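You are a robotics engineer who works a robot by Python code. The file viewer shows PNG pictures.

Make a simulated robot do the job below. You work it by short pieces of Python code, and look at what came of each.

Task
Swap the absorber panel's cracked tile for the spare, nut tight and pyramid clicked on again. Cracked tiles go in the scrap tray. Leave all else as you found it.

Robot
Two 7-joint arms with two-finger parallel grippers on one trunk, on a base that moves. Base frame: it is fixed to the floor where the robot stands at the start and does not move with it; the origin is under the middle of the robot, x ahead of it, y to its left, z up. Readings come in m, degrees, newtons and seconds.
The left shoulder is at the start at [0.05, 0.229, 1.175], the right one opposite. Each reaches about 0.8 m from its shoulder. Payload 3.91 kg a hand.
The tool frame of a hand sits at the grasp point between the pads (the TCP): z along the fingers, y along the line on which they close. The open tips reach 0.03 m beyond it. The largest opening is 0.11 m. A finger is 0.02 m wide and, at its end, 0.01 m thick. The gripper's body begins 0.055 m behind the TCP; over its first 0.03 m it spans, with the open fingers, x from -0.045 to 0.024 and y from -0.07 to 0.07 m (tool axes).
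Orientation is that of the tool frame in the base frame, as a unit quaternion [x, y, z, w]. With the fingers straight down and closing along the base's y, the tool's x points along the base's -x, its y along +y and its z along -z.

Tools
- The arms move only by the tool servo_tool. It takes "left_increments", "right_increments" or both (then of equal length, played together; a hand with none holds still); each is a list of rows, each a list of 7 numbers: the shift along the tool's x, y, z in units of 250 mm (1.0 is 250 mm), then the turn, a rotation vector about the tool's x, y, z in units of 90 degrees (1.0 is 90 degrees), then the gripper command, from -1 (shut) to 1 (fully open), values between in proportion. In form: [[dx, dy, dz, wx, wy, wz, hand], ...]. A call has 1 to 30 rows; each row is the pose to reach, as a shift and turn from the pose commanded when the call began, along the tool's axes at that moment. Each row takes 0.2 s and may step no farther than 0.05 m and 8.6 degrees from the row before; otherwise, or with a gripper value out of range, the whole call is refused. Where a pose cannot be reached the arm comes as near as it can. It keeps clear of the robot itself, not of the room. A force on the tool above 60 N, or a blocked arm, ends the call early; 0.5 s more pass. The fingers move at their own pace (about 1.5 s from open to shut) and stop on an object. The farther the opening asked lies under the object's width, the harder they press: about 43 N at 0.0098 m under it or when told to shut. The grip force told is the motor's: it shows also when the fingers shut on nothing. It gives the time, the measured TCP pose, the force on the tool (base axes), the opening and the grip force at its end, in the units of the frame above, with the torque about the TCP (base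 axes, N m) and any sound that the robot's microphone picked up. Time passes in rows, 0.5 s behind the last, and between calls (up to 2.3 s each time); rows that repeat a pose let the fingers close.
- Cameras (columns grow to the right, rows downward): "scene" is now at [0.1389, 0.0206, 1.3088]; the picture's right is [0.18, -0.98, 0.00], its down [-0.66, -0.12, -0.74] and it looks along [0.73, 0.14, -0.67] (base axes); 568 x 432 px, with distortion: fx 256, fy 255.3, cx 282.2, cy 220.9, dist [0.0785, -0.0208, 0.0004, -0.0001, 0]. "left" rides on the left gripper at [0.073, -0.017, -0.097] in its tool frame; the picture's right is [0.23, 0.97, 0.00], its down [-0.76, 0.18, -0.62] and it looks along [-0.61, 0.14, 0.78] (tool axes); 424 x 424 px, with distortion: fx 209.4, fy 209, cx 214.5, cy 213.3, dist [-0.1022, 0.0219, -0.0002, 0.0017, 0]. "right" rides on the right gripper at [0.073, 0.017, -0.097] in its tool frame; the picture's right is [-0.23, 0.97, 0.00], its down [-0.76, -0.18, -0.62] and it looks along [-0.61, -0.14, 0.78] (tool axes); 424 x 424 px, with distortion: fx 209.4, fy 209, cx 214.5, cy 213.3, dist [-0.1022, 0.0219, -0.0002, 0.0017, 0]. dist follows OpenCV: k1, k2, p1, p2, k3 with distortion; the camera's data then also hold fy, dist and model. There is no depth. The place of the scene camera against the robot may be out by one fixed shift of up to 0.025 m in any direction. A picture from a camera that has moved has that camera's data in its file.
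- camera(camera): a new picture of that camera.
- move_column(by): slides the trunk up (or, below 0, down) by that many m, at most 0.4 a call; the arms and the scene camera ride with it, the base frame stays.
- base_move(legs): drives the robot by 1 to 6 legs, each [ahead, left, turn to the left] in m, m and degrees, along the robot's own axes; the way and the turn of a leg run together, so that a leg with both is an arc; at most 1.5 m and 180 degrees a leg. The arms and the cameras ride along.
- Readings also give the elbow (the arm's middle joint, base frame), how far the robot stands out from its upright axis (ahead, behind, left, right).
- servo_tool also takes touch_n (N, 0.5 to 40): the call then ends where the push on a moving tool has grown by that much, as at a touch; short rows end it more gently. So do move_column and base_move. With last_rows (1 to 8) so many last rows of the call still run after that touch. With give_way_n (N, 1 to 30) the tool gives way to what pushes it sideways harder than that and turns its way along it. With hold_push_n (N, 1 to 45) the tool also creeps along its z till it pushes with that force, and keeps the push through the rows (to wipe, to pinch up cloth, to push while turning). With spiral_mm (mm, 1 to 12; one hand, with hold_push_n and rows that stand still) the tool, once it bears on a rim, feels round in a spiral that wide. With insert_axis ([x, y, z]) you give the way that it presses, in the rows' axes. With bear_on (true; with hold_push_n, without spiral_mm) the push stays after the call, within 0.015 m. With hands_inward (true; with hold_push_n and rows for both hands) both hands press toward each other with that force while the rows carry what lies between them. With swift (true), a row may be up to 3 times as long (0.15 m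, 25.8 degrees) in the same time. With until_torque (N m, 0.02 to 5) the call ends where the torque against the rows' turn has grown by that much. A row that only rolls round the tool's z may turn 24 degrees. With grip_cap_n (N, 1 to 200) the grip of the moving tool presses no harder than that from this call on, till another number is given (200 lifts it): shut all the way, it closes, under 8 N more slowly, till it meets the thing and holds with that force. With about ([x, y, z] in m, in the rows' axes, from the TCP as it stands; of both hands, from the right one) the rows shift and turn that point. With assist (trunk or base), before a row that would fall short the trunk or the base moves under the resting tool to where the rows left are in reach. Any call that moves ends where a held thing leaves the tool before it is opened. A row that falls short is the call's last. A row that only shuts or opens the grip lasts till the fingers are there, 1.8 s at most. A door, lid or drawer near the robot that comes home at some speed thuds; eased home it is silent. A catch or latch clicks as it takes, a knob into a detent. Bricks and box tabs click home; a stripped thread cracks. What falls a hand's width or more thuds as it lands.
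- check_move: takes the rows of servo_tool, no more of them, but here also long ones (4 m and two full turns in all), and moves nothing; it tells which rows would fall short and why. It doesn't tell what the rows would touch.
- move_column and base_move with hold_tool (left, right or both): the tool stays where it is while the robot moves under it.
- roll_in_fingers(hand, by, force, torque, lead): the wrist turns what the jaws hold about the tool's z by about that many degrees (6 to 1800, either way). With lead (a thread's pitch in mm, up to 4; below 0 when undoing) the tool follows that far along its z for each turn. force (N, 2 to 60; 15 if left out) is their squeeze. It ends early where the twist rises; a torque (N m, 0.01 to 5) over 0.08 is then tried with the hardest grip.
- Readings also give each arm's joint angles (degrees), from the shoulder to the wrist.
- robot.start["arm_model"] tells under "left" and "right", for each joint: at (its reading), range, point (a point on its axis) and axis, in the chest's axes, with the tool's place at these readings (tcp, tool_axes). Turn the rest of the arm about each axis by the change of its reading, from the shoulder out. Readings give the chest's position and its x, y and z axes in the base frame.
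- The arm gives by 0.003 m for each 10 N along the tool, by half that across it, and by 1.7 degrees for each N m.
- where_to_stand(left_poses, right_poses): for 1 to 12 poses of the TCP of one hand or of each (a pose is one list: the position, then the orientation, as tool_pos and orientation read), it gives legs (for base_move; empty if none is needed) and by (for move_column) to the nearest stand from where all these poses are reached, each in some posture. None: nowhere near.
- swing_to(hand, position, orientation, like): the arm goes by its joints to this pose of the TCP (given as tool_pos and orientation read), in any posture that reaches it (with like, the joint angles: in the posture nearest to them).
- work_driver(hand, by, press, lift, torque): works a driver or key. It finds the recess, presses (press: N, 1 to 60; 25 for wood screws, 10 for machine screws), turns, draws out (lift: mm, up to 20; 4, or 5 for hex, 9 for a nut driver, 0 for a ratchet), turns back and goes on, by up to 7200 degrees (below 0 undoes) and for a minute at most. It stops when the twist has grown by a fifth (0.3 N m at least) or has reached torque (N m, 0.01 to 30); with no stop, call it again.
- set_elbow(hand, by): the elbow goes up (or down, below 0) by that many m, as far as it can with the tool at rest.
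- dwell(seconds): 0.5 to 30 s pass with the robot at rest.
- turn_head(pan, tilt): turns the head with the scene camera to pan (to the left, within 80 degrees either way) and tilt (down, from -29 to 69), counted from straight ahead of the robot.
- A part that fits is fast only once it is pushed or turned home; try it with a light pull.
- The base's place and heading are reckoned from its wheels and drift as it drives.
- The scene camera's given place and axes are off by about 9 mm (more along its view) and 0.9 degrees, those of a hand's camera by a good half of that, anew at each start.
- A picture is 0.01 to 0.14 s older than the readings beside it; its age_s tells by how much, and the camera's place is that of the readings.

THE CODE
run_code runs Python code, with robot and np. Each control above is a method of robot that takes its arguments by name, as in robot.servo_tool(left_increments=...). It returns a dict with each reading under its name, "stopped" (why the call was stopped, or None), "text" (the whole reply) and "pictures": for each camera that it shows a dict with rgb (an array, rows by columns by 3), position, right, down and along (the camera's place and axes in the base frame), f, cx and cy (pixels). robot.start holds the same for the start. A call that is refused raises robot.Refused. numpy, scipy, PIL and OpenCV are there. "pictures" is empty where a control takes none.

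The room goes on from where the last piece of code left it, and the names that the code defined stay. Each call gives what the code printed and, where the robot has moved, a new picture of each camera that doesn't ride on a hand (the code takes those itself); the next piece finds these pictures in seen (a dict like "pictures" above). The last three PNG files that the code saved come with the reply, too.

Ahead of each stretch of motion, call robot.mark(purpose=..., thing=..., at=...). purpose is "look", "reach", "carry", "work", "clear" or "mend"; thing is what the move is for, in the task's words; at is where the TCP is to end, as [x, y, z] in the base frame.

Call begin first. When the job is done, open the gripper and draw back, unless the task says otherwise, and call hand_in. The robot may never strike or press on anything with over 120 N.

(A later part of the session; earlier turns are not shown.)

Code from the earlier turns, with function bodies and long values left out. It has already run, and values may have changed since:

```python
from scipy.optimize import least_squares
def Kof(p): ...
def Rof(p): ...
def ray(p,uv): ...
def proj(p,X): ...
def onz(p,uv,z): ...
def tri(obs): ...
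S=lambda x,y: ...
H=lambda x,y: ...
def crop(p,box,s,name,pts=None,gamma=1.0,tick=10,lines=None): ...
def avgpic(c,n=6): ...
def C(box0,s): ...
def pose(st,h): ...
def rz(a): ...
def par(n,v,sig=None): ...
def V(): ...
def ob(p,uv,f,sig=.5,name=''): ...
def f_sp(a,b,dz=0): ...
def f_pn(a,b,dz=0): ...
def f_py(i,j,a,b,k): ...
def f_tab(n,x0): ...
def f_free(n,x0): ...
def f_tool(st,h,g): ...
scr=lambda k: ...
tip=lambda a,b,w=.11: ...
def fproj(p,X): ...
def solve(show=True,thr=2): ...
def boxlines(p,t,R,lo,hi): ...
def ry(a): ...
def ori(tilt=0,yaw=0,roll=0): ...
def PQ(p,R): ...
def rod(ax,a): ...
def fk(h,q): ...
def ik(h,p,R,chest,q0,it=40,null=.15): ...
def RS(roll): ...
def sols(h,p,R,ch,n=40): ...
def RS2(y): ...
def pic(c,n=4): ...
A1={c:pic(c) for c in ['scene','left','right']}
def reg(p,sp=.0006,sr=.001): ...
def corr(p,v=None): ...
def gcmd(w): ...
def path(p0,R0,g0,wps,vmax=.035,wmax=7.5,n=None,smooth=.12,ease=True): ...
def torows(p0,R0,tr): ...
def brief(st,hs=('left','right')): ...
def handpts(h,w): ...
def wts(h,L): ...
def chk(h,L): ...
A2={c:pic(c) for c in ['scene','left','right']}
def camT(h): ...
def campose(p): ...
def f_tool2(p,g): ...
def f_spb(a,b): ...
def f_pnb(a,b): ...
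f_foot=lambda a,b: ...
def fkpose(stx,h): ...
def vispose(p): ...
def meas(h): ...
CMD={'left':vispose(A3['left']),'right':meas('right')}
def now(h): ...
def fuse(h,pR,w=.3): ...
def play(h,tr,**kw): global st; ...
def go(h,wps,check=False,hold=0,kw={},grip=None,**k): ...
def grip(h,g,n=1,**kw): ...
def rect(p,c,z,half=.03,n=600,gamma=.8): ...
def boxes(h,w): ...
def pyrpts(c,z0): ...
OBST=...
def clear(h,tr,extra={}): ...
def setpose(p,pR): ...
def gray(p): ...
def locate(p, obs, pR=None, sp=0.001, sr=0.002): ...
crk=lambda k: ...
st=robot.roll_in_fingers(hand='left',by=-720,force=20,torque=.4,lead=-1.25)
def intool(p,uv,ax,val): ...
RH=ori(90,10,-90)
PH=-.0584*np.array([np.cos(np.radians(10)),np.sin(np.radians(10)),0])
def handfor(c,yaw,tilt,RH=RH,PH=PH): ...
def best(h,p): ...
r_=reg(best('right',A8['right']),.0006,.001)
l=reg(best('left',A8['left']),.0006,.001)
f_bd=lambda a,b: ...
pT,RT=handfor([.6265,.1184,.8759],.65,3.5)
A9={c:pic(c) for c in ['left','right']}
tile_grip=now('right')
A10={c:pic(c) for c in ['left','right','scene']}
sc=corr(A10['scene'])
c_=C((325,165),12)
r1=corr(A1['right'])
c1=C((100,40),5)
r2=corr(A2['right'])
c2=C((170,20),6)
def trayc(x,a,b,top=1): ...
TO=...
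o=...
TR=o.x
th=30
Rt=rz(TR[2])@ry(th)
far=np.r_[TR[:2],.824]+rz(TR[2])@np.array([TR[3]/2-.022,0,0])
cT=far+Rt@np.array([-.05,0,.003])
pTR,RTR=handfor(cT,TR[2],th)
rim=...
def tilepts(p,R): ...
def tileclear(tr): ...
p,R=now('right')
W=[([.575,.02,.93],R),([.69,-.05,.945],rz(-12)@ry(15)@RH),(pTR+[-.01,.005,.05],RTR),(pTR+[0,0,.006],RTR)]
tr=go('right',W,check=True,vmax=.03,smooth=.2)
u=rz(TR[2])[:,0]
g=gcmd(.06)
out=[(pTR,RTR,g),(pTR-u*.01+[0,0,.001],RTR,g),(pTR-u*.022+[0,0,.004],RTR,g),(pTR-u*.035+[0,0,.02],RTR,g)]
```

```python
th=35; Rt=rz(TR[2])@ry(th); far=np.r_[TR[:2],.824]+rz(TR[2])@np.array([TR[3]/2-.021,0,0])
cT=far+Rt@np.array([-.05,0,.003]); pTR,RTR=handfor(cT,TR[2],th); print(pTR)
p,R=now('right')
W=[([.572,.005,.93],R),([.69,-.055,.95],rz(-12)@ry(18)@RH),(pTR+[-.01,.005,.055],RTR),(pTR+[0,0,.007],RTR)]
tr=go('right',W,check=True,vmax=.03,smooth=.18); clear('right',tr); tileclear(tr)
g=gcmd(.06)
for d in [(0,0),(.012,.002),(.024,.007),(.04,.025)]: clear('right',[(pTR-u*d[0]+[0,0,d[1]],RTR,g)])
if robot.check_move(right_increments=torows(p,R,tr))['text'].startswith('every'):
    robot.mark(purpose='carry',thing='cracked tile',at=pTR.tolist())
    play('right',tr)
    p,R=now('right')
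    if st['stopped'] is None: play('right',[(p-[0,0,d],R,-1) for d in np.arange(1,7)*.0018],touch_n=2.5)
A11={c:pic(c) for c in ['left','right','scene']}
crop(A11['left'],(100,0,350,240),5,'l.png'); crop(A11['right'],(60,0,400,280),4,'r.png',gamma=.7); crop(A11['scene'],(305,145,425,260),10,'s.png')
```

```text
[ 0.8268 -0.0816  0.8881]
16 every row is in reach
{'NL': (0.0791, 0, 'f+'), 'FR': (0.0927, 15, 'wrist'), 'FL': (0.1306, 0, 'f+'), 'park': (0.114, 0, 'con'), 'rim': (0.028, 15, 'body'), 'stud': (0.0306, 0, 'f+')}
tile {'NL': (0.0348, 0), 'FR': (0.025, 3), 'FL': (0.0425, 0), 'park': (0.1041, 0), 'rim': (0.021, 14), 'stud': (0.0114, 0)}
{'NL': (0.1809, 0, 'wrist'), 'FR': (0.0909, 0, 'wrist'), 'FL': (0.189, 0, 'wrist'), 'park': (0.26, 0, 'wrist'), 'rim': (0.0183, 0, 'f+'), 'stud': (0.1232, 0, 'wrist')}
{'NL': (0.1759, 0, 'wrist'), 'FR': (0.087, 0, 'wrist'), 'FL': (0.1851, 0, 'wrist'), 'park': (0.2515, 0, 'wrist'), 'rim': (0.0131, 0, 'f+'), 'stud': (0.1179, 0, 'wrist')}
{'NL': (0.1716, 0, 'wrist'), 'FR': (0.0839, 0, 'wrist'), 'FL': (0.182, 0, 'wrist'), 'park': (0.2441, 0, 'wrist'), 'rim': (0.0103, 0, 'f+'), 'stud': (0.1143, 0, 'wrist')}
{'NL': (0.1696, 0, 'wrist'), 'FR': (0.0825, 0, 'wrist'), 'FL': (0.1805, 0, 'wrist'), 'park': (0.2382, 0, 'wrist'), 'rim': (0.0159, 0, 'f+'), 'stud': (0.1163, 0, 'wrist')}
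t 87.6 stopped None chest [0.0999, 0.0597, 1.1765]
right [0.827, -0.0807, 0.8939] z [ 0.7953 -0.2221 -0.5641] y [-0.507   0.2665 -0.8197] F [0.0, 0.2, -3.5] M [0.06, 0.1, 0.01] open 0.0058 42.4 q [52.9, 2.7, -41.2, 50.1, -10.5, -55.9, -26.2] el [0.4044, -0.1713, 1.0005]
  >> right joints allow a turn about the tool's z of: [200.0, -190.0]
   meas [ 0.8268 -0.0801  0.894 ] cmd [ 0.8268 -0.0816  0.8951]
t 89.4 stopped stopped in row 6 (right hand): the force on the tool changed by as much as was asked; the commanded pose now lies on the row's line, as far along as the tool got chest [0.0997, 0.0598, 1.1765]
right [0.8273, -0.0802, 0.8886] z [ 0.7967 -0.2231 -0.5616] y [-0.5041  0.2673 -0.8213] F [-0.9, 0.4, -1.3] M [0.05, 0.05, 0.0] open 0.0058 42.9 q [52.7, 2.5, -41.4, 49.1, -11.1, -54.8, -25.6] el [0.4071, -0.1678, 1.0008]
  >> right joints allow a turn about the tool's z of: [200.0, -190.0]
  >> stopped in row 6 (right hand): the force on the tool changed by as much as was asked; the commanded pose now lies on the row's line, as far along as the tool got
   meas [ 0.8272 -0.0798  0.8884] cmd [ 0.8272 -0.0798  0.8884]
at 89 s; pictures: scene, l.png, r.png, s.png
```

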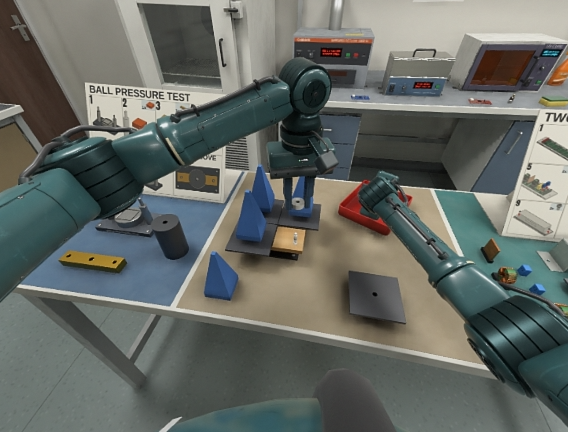

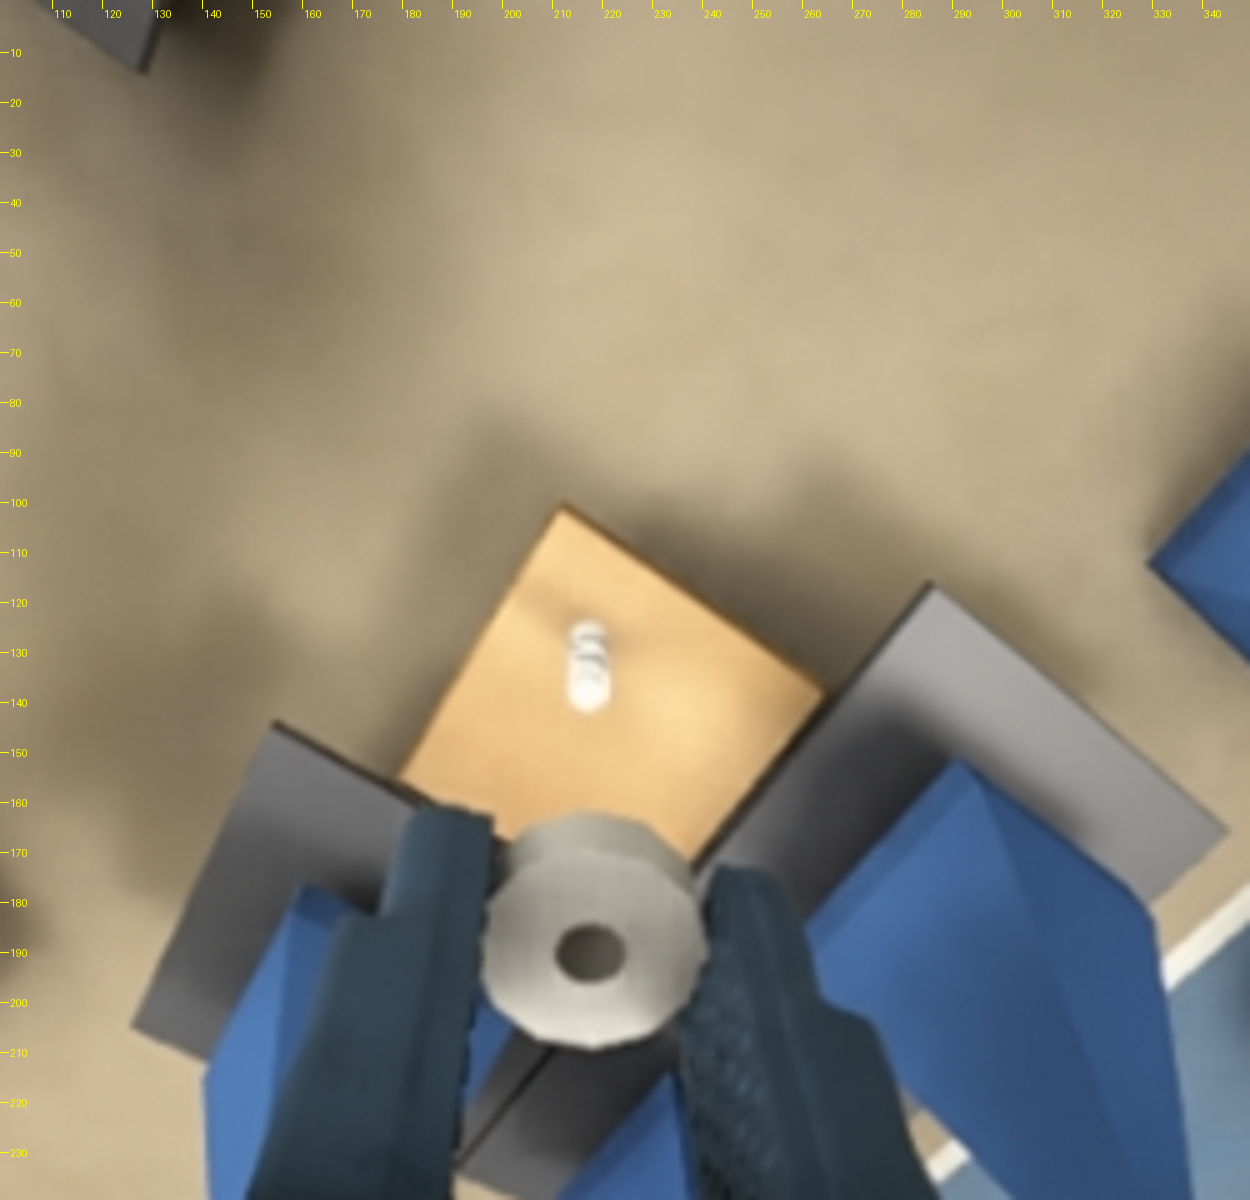

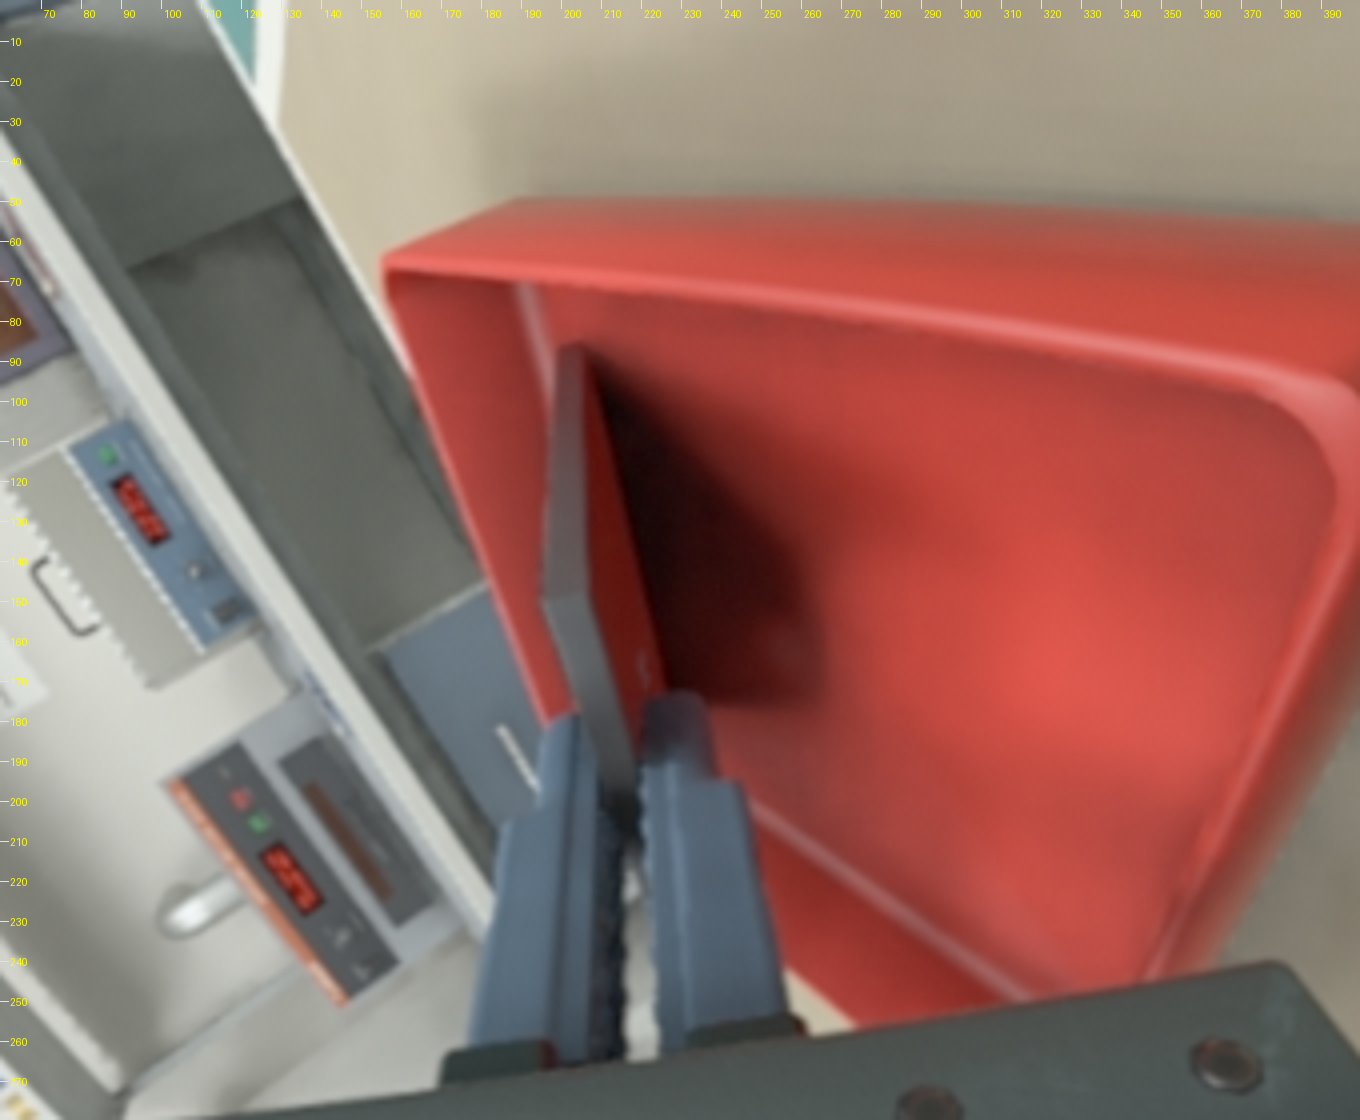

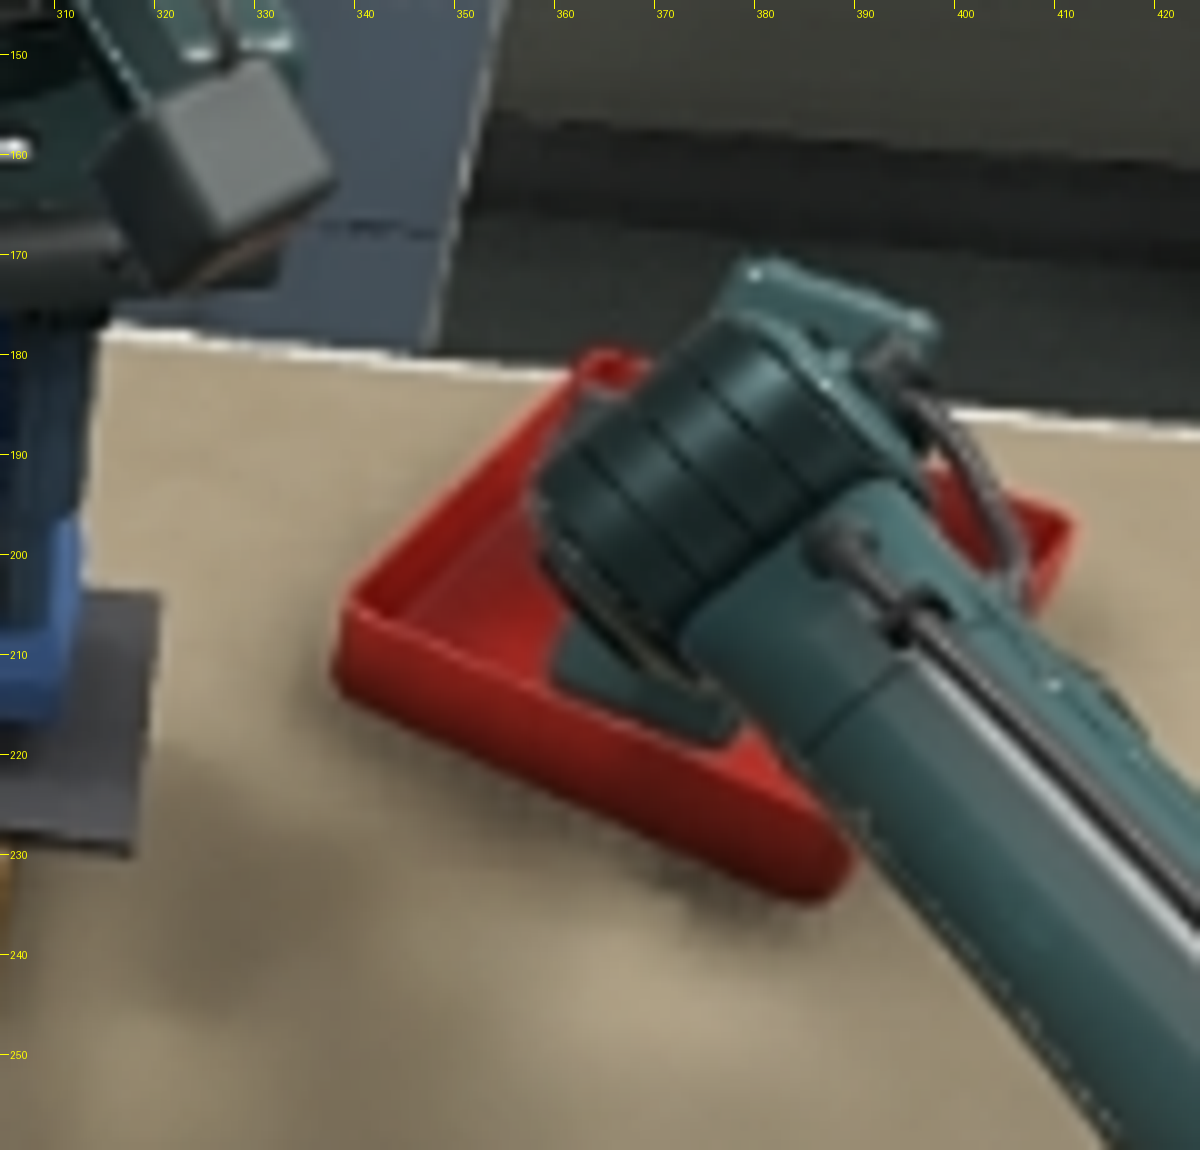

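```python
p,R=now('right'); g=gcmd(.062)
tr=[(p,R,g)]+[(p-u*a+[0,0,b],R,g) for a,b in [(.004,-.001),(.010,-.001),(.016,0),(.022,.004),(.031,.014),(.043,.032),(.055,.05)]]
for x in tr[2:6]: clear('right',[x])
robot.mark(purpose='clear',thing='cracked tile',at=tr[-1][0].tolist())
play('right',tr)
A12={c:pic(c) for c in ['right','scene']}
crop(A12['right'],(60,0,424,280),4,'r.png',gamma=.7)
```

```text
{'NL': (0.1752, 0, 'wrist'), 'FR': (0.0858, 0, 'wrist'), 'FL': (0.184, 0, 'wrist'), 'park': (0.251, 0, 'wrist'), 'rim': (0.0106, 0, 'f+'), 'stud': (0.1161, 0, 'wrist')}
{'NL': (0.1727, 0, 'wrist'), 'FR': (0.0839, 0, 'wrist'), 'FL': (0.1821, 0, 'wrist'), 'park': (0.2468, 0, 'wrist'), 'rim': (0.008, 0, 'f+'), 'stud': (0.1135, 0, 'wrist')}
{'NL': (0.1708, 0, 'wrist'), 'FR': (0.0826, 0, 'wrist'), 'FL': (0.1809, 0, 'wrist'), 'park': (0.2435, 0, 'wrist'), 'rim': (0.0079, 0, 'f+'), 'stud': (0.1125, 0, 'wrist')}
{'NL': (0.1694, 0, 'wrist'), 'FR': (0.0818, 0, 'wrist'), 'FL': (0.1799, 0, 'wrist'), 'park': (0.2399, 0, 'wrist'), 'rim': (0.0109, 0, 'f+'), 'stud': (0.1135, 0, 'wrist')}
t 92.1 stopped None chest [0.0996, 0.0597, 1.1765]
right [0.7784, -0.0571, 0.938] z [ 0.7939 -0.2198 -0.567 ] y [-0.5092  0.2694 -0.8174] F [0.3, -0.1, 1.0] M [-0.01, 0.04, -0.02] open 0.0624 0.2 q [47.8, 5.3, -41.1, 71.2, -10.5, -71.4, -28.5] el [0.3881, -0.1865, 0.9793]
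  >> right joints allow a turn about the tool's z of: [140.0, -200.0]
   meas [ 0.7786 -0.0564  0.9375] cmd [ 0.7786 -0.0547  0.9381]
at 92 s; pictures: scene, r.png
```

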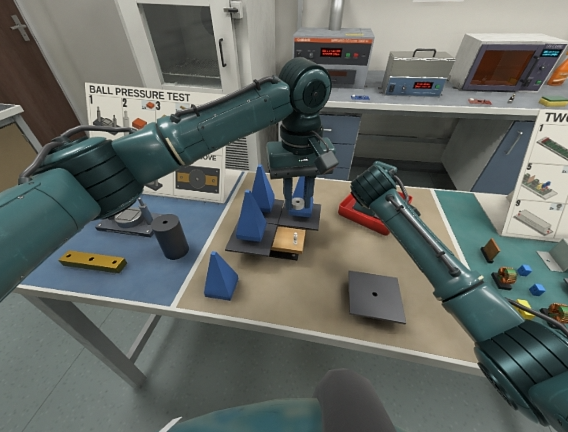

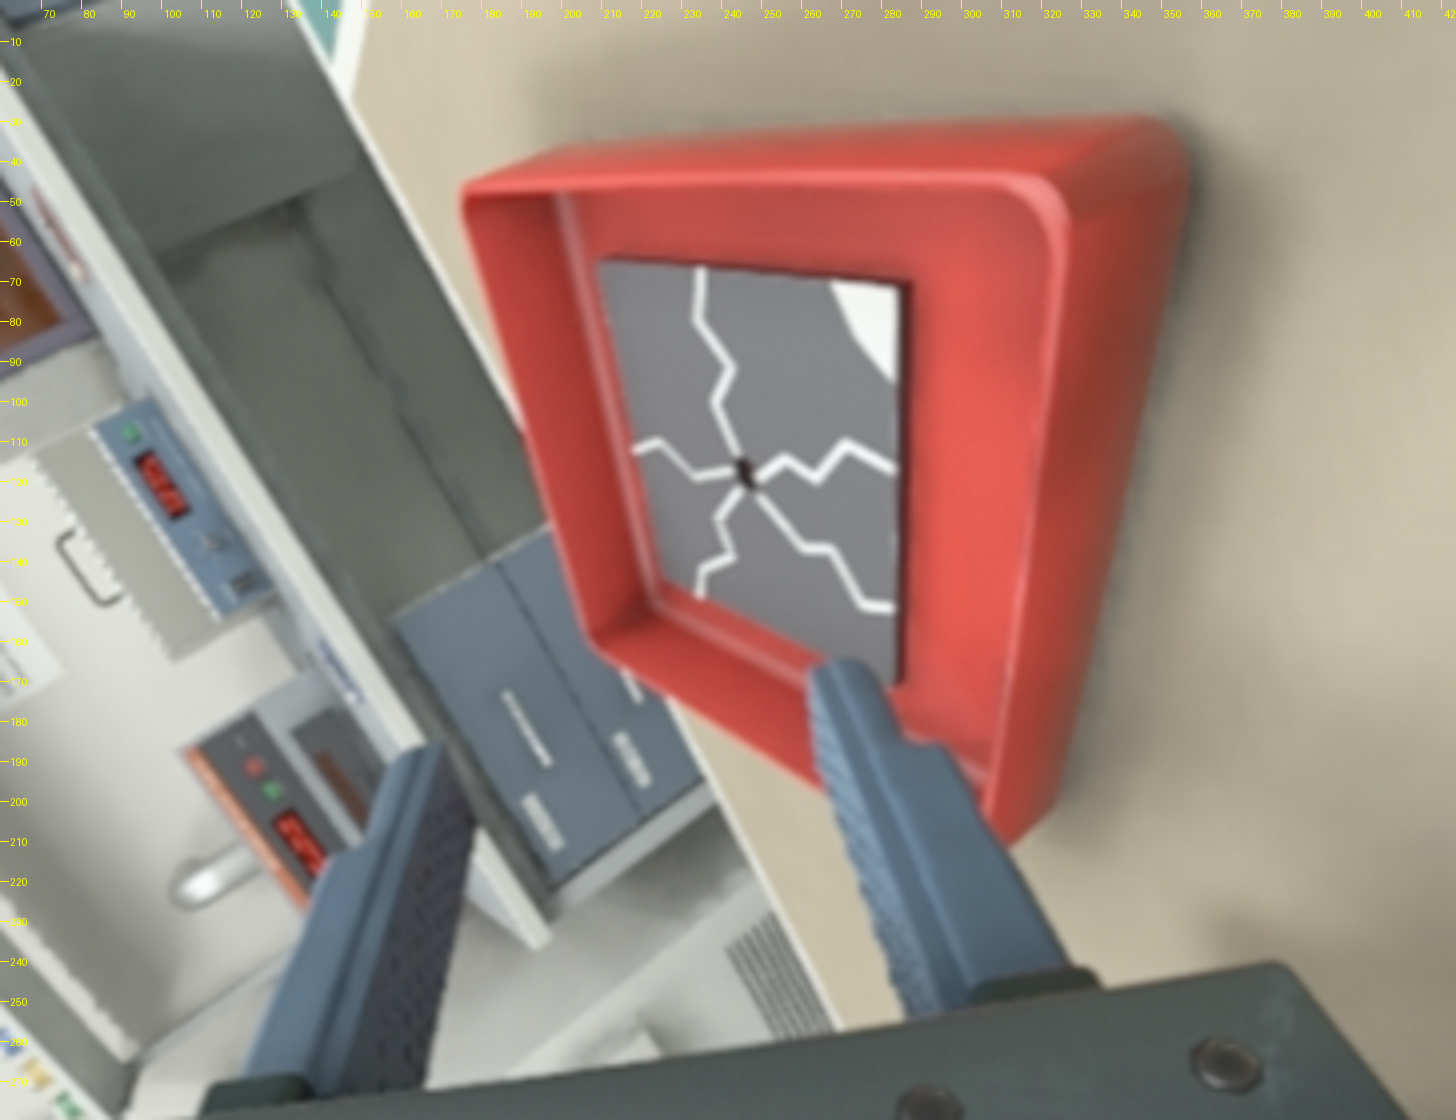

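```python
v=V(); ts=1.5
pS,RS_=handfor(v['spare'][:3]+[0,0,-.0028+.05*np.sin(np.radians(ts))],v['spare'][3],ts); preS=pS+[-.037,-.006,.004]; print(pS,preS)
g=np.linspace(-.05,.05,15); OBST['spare']=np.array([[a,b,0] for a in g for b in g])+v['spare'][:3]
OBST['edge']=np.array([[x,y,.82] for y in np.linspace(-.25,.3,111) for x in (.447,.46,.475,.49)])
CMD['right']=meas('right'); p,R=now('right')
W=[([.60,-.065,.94],ry(8)@RS_,gcmd(.017)),([.455,-.072,.925],RS_),([.443,-.073,.89],RS_),(preS,RS_)]
tr=go('right',W,check=True,vmax=.03,smooth=.15); clear('right',tr); clear('right',[(pS,RS_,gcmd(.017))])
if robot.check_move(right_increments=torows(p,R,tr+[(pS,RS_,0)]))['text'].startswith('every'):
    robot.mark(purpose='reach',thing='spare tile',at=preS.tolist())
    play('right',tr)
A13={c:pic(c) for c in ['right','scene']}
crop(A13['right'],(120,0,340,260),5,'r.png',gamma=.6); crop(A13['scene'],(320,255,460,400),8,'s.png',gamma=.7)
```

```text
[ 0.4823 -0.0667  0.8502] [ 0.4453 -0.0727  0.8542]
16 every row is in reach
{'NL': (0.1764, 0, 'wrist'), 'FR': (0.0905, 0, 'wrist'), 'FL': (0.1856, 0, 'wrist'), 'park': (0.2384, 0, 'wrist'), 'rim': (0.0305, 0, 'f+'), 'stud': (0.1199, 1, 'wrist'), 'spare': (0.014, 14, 'f+'), 'edge': (0.0099, 15, 'f+')}
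{'NL': (0.259, 0, 'f-'), 'FR': (0.2382, 0, 'f-'), 'FL': (0.3094, 0, 'f-'), 'park': (0.2747, 0, 'con'), 'rim': (0.2337, 0, 'f-'), 'stud': (0.2056, 0, 'f-'), 'spare': (0.0078, 0, 'f-'), 'edge': (0.0065, 0, 'f+')}
t 95.7 stopped None chest [0.0995, 0.0598, 1.1765]
right [0.4454, -0.0699, 0.8541] z [ 0.9827  0.1831 -0.0261] y [-0.0257 -0.0044 -0.9997] F [0.9, 0.1, -0.1] M [0.03, -0.01, 0.02] open 0.0161 0.2 q [-13.0, 39.4, -52.3, 119.8, -84.8, -48.9, 11.6] el [0.106, -0.3533, 0.9292]
  >> right joints allow a turn about the tool's z of: [160.0, -180.0]
   meas [ 0.4456 -0.0698  0.8548] cmd [ 0.4454 -0.0718  0.8544]
at 96 s; pictures: scene, r.png, s.png
```

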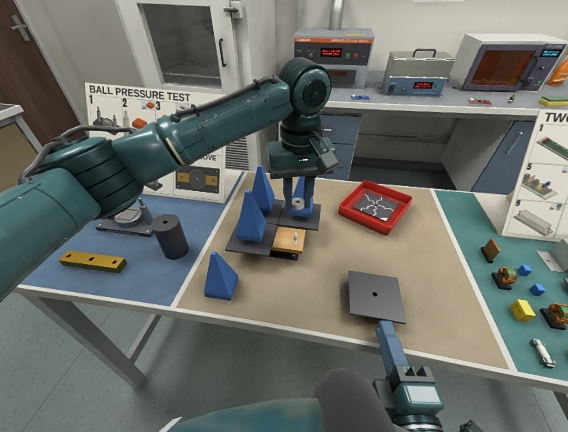

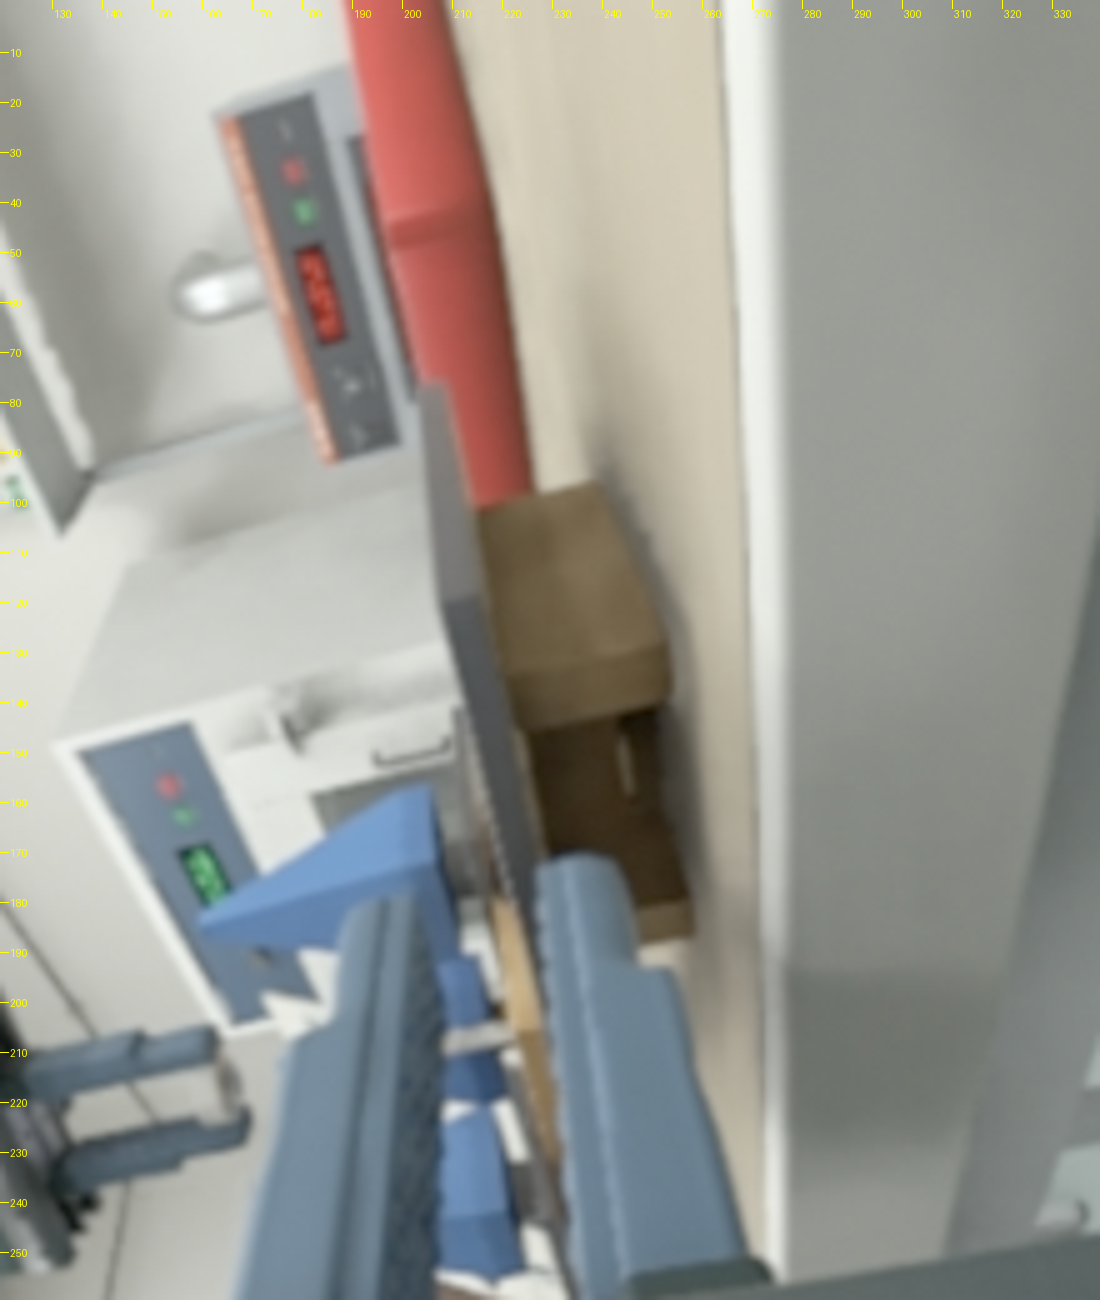

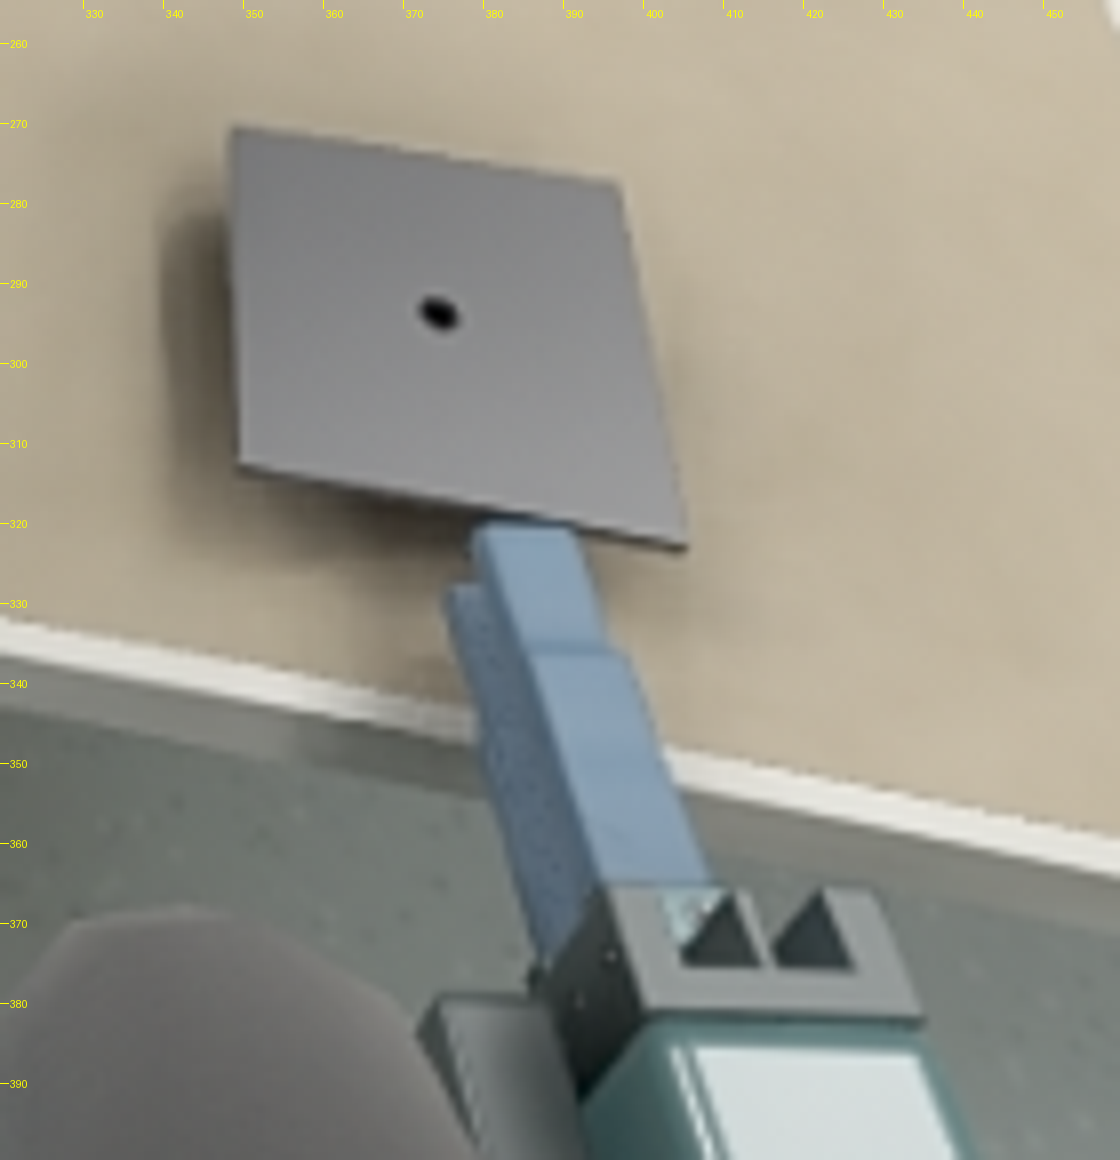

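```python
r_=reg(setpose(A13['right'],meas('right')),.0007,.001); cr=C((120,0),5)
for p,uv,f,n in [(r_,cr(441,602),f_sp(-1,-1),'sNR'),(r_,cr(478,594),f_spb(-1,-1),'sNRb'),(r_,cr(417,387),f_sp(1,-1),'sFR'),(r_,cr(444,380),f_spb(1,-1),'sFRb'),(r_,cr(430,783),f_py(1,-1,1,-1,1),'B'),(r_,cr(199,925),f_py(1,-1,0,0,3),'tipFR')]: ob(p,uv,f,.6,n)
solve(show=['spare','panel','right',r_['n']],thr=2.5); v=V(); t,R=vispose(r_); print(t,R)
sc=corr(A13['scene']); print('hole',onz(sc,C((320,255),8)(439,312.5),v['spare'][2]))
rc=corr(r_); print('edge',[onz(rc,cr(*uv),.82) for uv in [(722,100),(770,100),(775,600),(782,1000)]])
crop(A13['scene'],(340,280,440,380),10,'s.png',gamma=.7,lines=boxlines(sc,t,R,[-.01,-.018,.0],[.01,-.008,.03])+boxlines(sc,t,R,[-.01,.008,.0],[.01,.018,.03]))
```

```text
right [-0.0029 -0.0023 -0.004  -0.0054  0.0046 -0.0013] +- [0.0003 0.0005 0.0007 0.0013 0.0012 0.0012]
spare [ 0.5397 -0.056   0.8503  0.623 ] +- [0.0005 0.0004 0.0004 0.1173]
panel [0.677  0.17   0.8754 0.6544] +- [0.0004 0.0004 0.0004 0.0806]
n18 [ 0.0003  0.0002 -0.     -0.0002  0.0003  0.    ] +- [0.0004 0.0005 0.0006 0.0009 0.001  0.001 ]
  res 108 right b [-2.1 -0.4]
  res 146 right pNR [-1.6  1.4]
  res 235 right B [-1.4 -0.4]
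cost 119.30209204303944 268
[ 0.4454 -0.0696  0.8545] [[ 0.184  -0.0261  0.9826]
 [-0.9829 -0.0043  0.184 ]
 [-0.0005 -0.9996 -0.0265]]
hole [ 0.5399 -0.0559  0.8503]
edge [array([ 0.4567, -0.153 ,  0.82  ]), array([ 0.4442, -0.1538,  0.82  ]), array([ 0.4463, -0.1198,  0.82  ]), array([ 0.4448, -0.0719,  0.82  ])]
at 96 s; pictures: s.png
```

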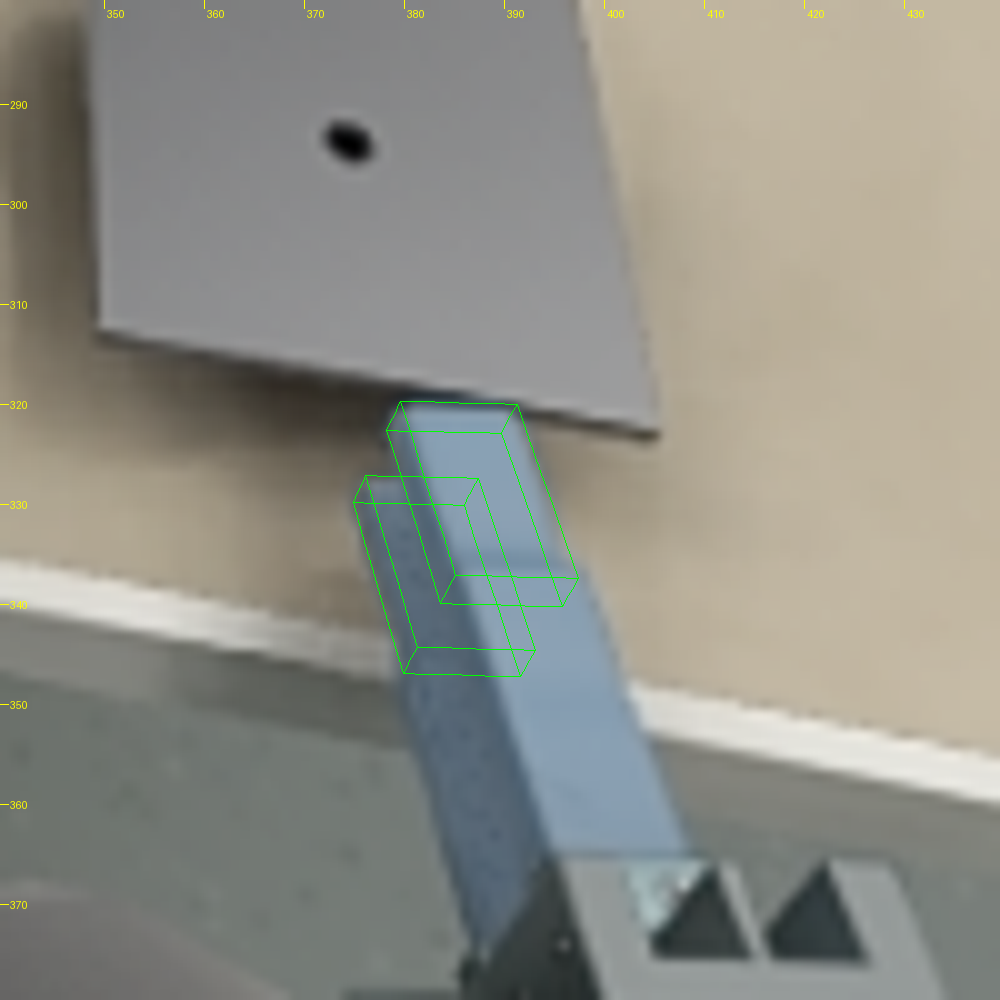

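```python
CMD['right']=vispose(r_)
pS,RS_=handfor(v['spare'][:3]+[0,0,-.0026+.05*np.sin(np.radians(ts))],v['spare'][3],ts)
robot.mark(purpose='reach',thing='spare tile',at=pS.tolist())
go('right',[(pS+[-.029,-.003,0],RS_),(pS,RS_)],n=8,smooth=.2,kw=dict(touch_n=4))
Rb=pic('right')
if st['stopped'] is None: grip('right',-1,2,grip_cap_n=32)
A14={c:pic(c) for c in ['right','scene']}
crop(Rb,(120,0,340,260),4,'r0.png',gamma=.6);crop(A14['right'],(100,0,340,280),5,'r.png',gamma=.7); crop(A14['scene'],(320,255,460,400),8,'s.png',gamma=.7)
```

```text
t 97.9 stopped None chest [0.0995, 0.0598, 1.1765]
right [0.4831, -0.0669, 0.8511] z [ 0.982   0.1862 -0.0304] y [-0.0313  0.0021 -0.9995] F [0.3, -0.5, 0.1] M [0.0, -0.01, 0.02] open 0.0161 0.0 q [-8.1, 36.7, -50.5, 116.0, -80.2, -45.4, 10.5] el [0.1268, -0.3425, 0.9193]
  >> right joints allow a turn about the tool's z of: [160.0, -190.0]
   meas [ 0.4824 -0.0667  0.8512] cmd [ 0.4824 -0.0667  0.8507]
t 99.4 stopped None chest [0.0997, 0.0598, 1.1765]
right [0.4831, -0.0669, 0.8506] z [ 0.9825  0.1843 -0.0284] y [-0.0293  0.0023 -0.9996] F [-0.2, -0.1, -0.1] M [-0.05, 0.13, -0.04] open 0.0053 25.5 q [-8.2, 36.7, -50.5, 115.9, -80.4, -45.4, 10.6] el [0.1238, -0.3429, 0.918]
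  >> left_mean force: [0.28, 0.09, -0.21]
  >> right_mean force: [0.12, -0.01, -0.3]
  >> right joints allow a turn about the tool's z of: [160.0, -190.0]
   meas [ 0.4823 -0.0668  0.8506] cmd [ 0.4823 -0.0667  0.8507]
at 99 s; pictures: scene, r0.png, r.png, s.png
```

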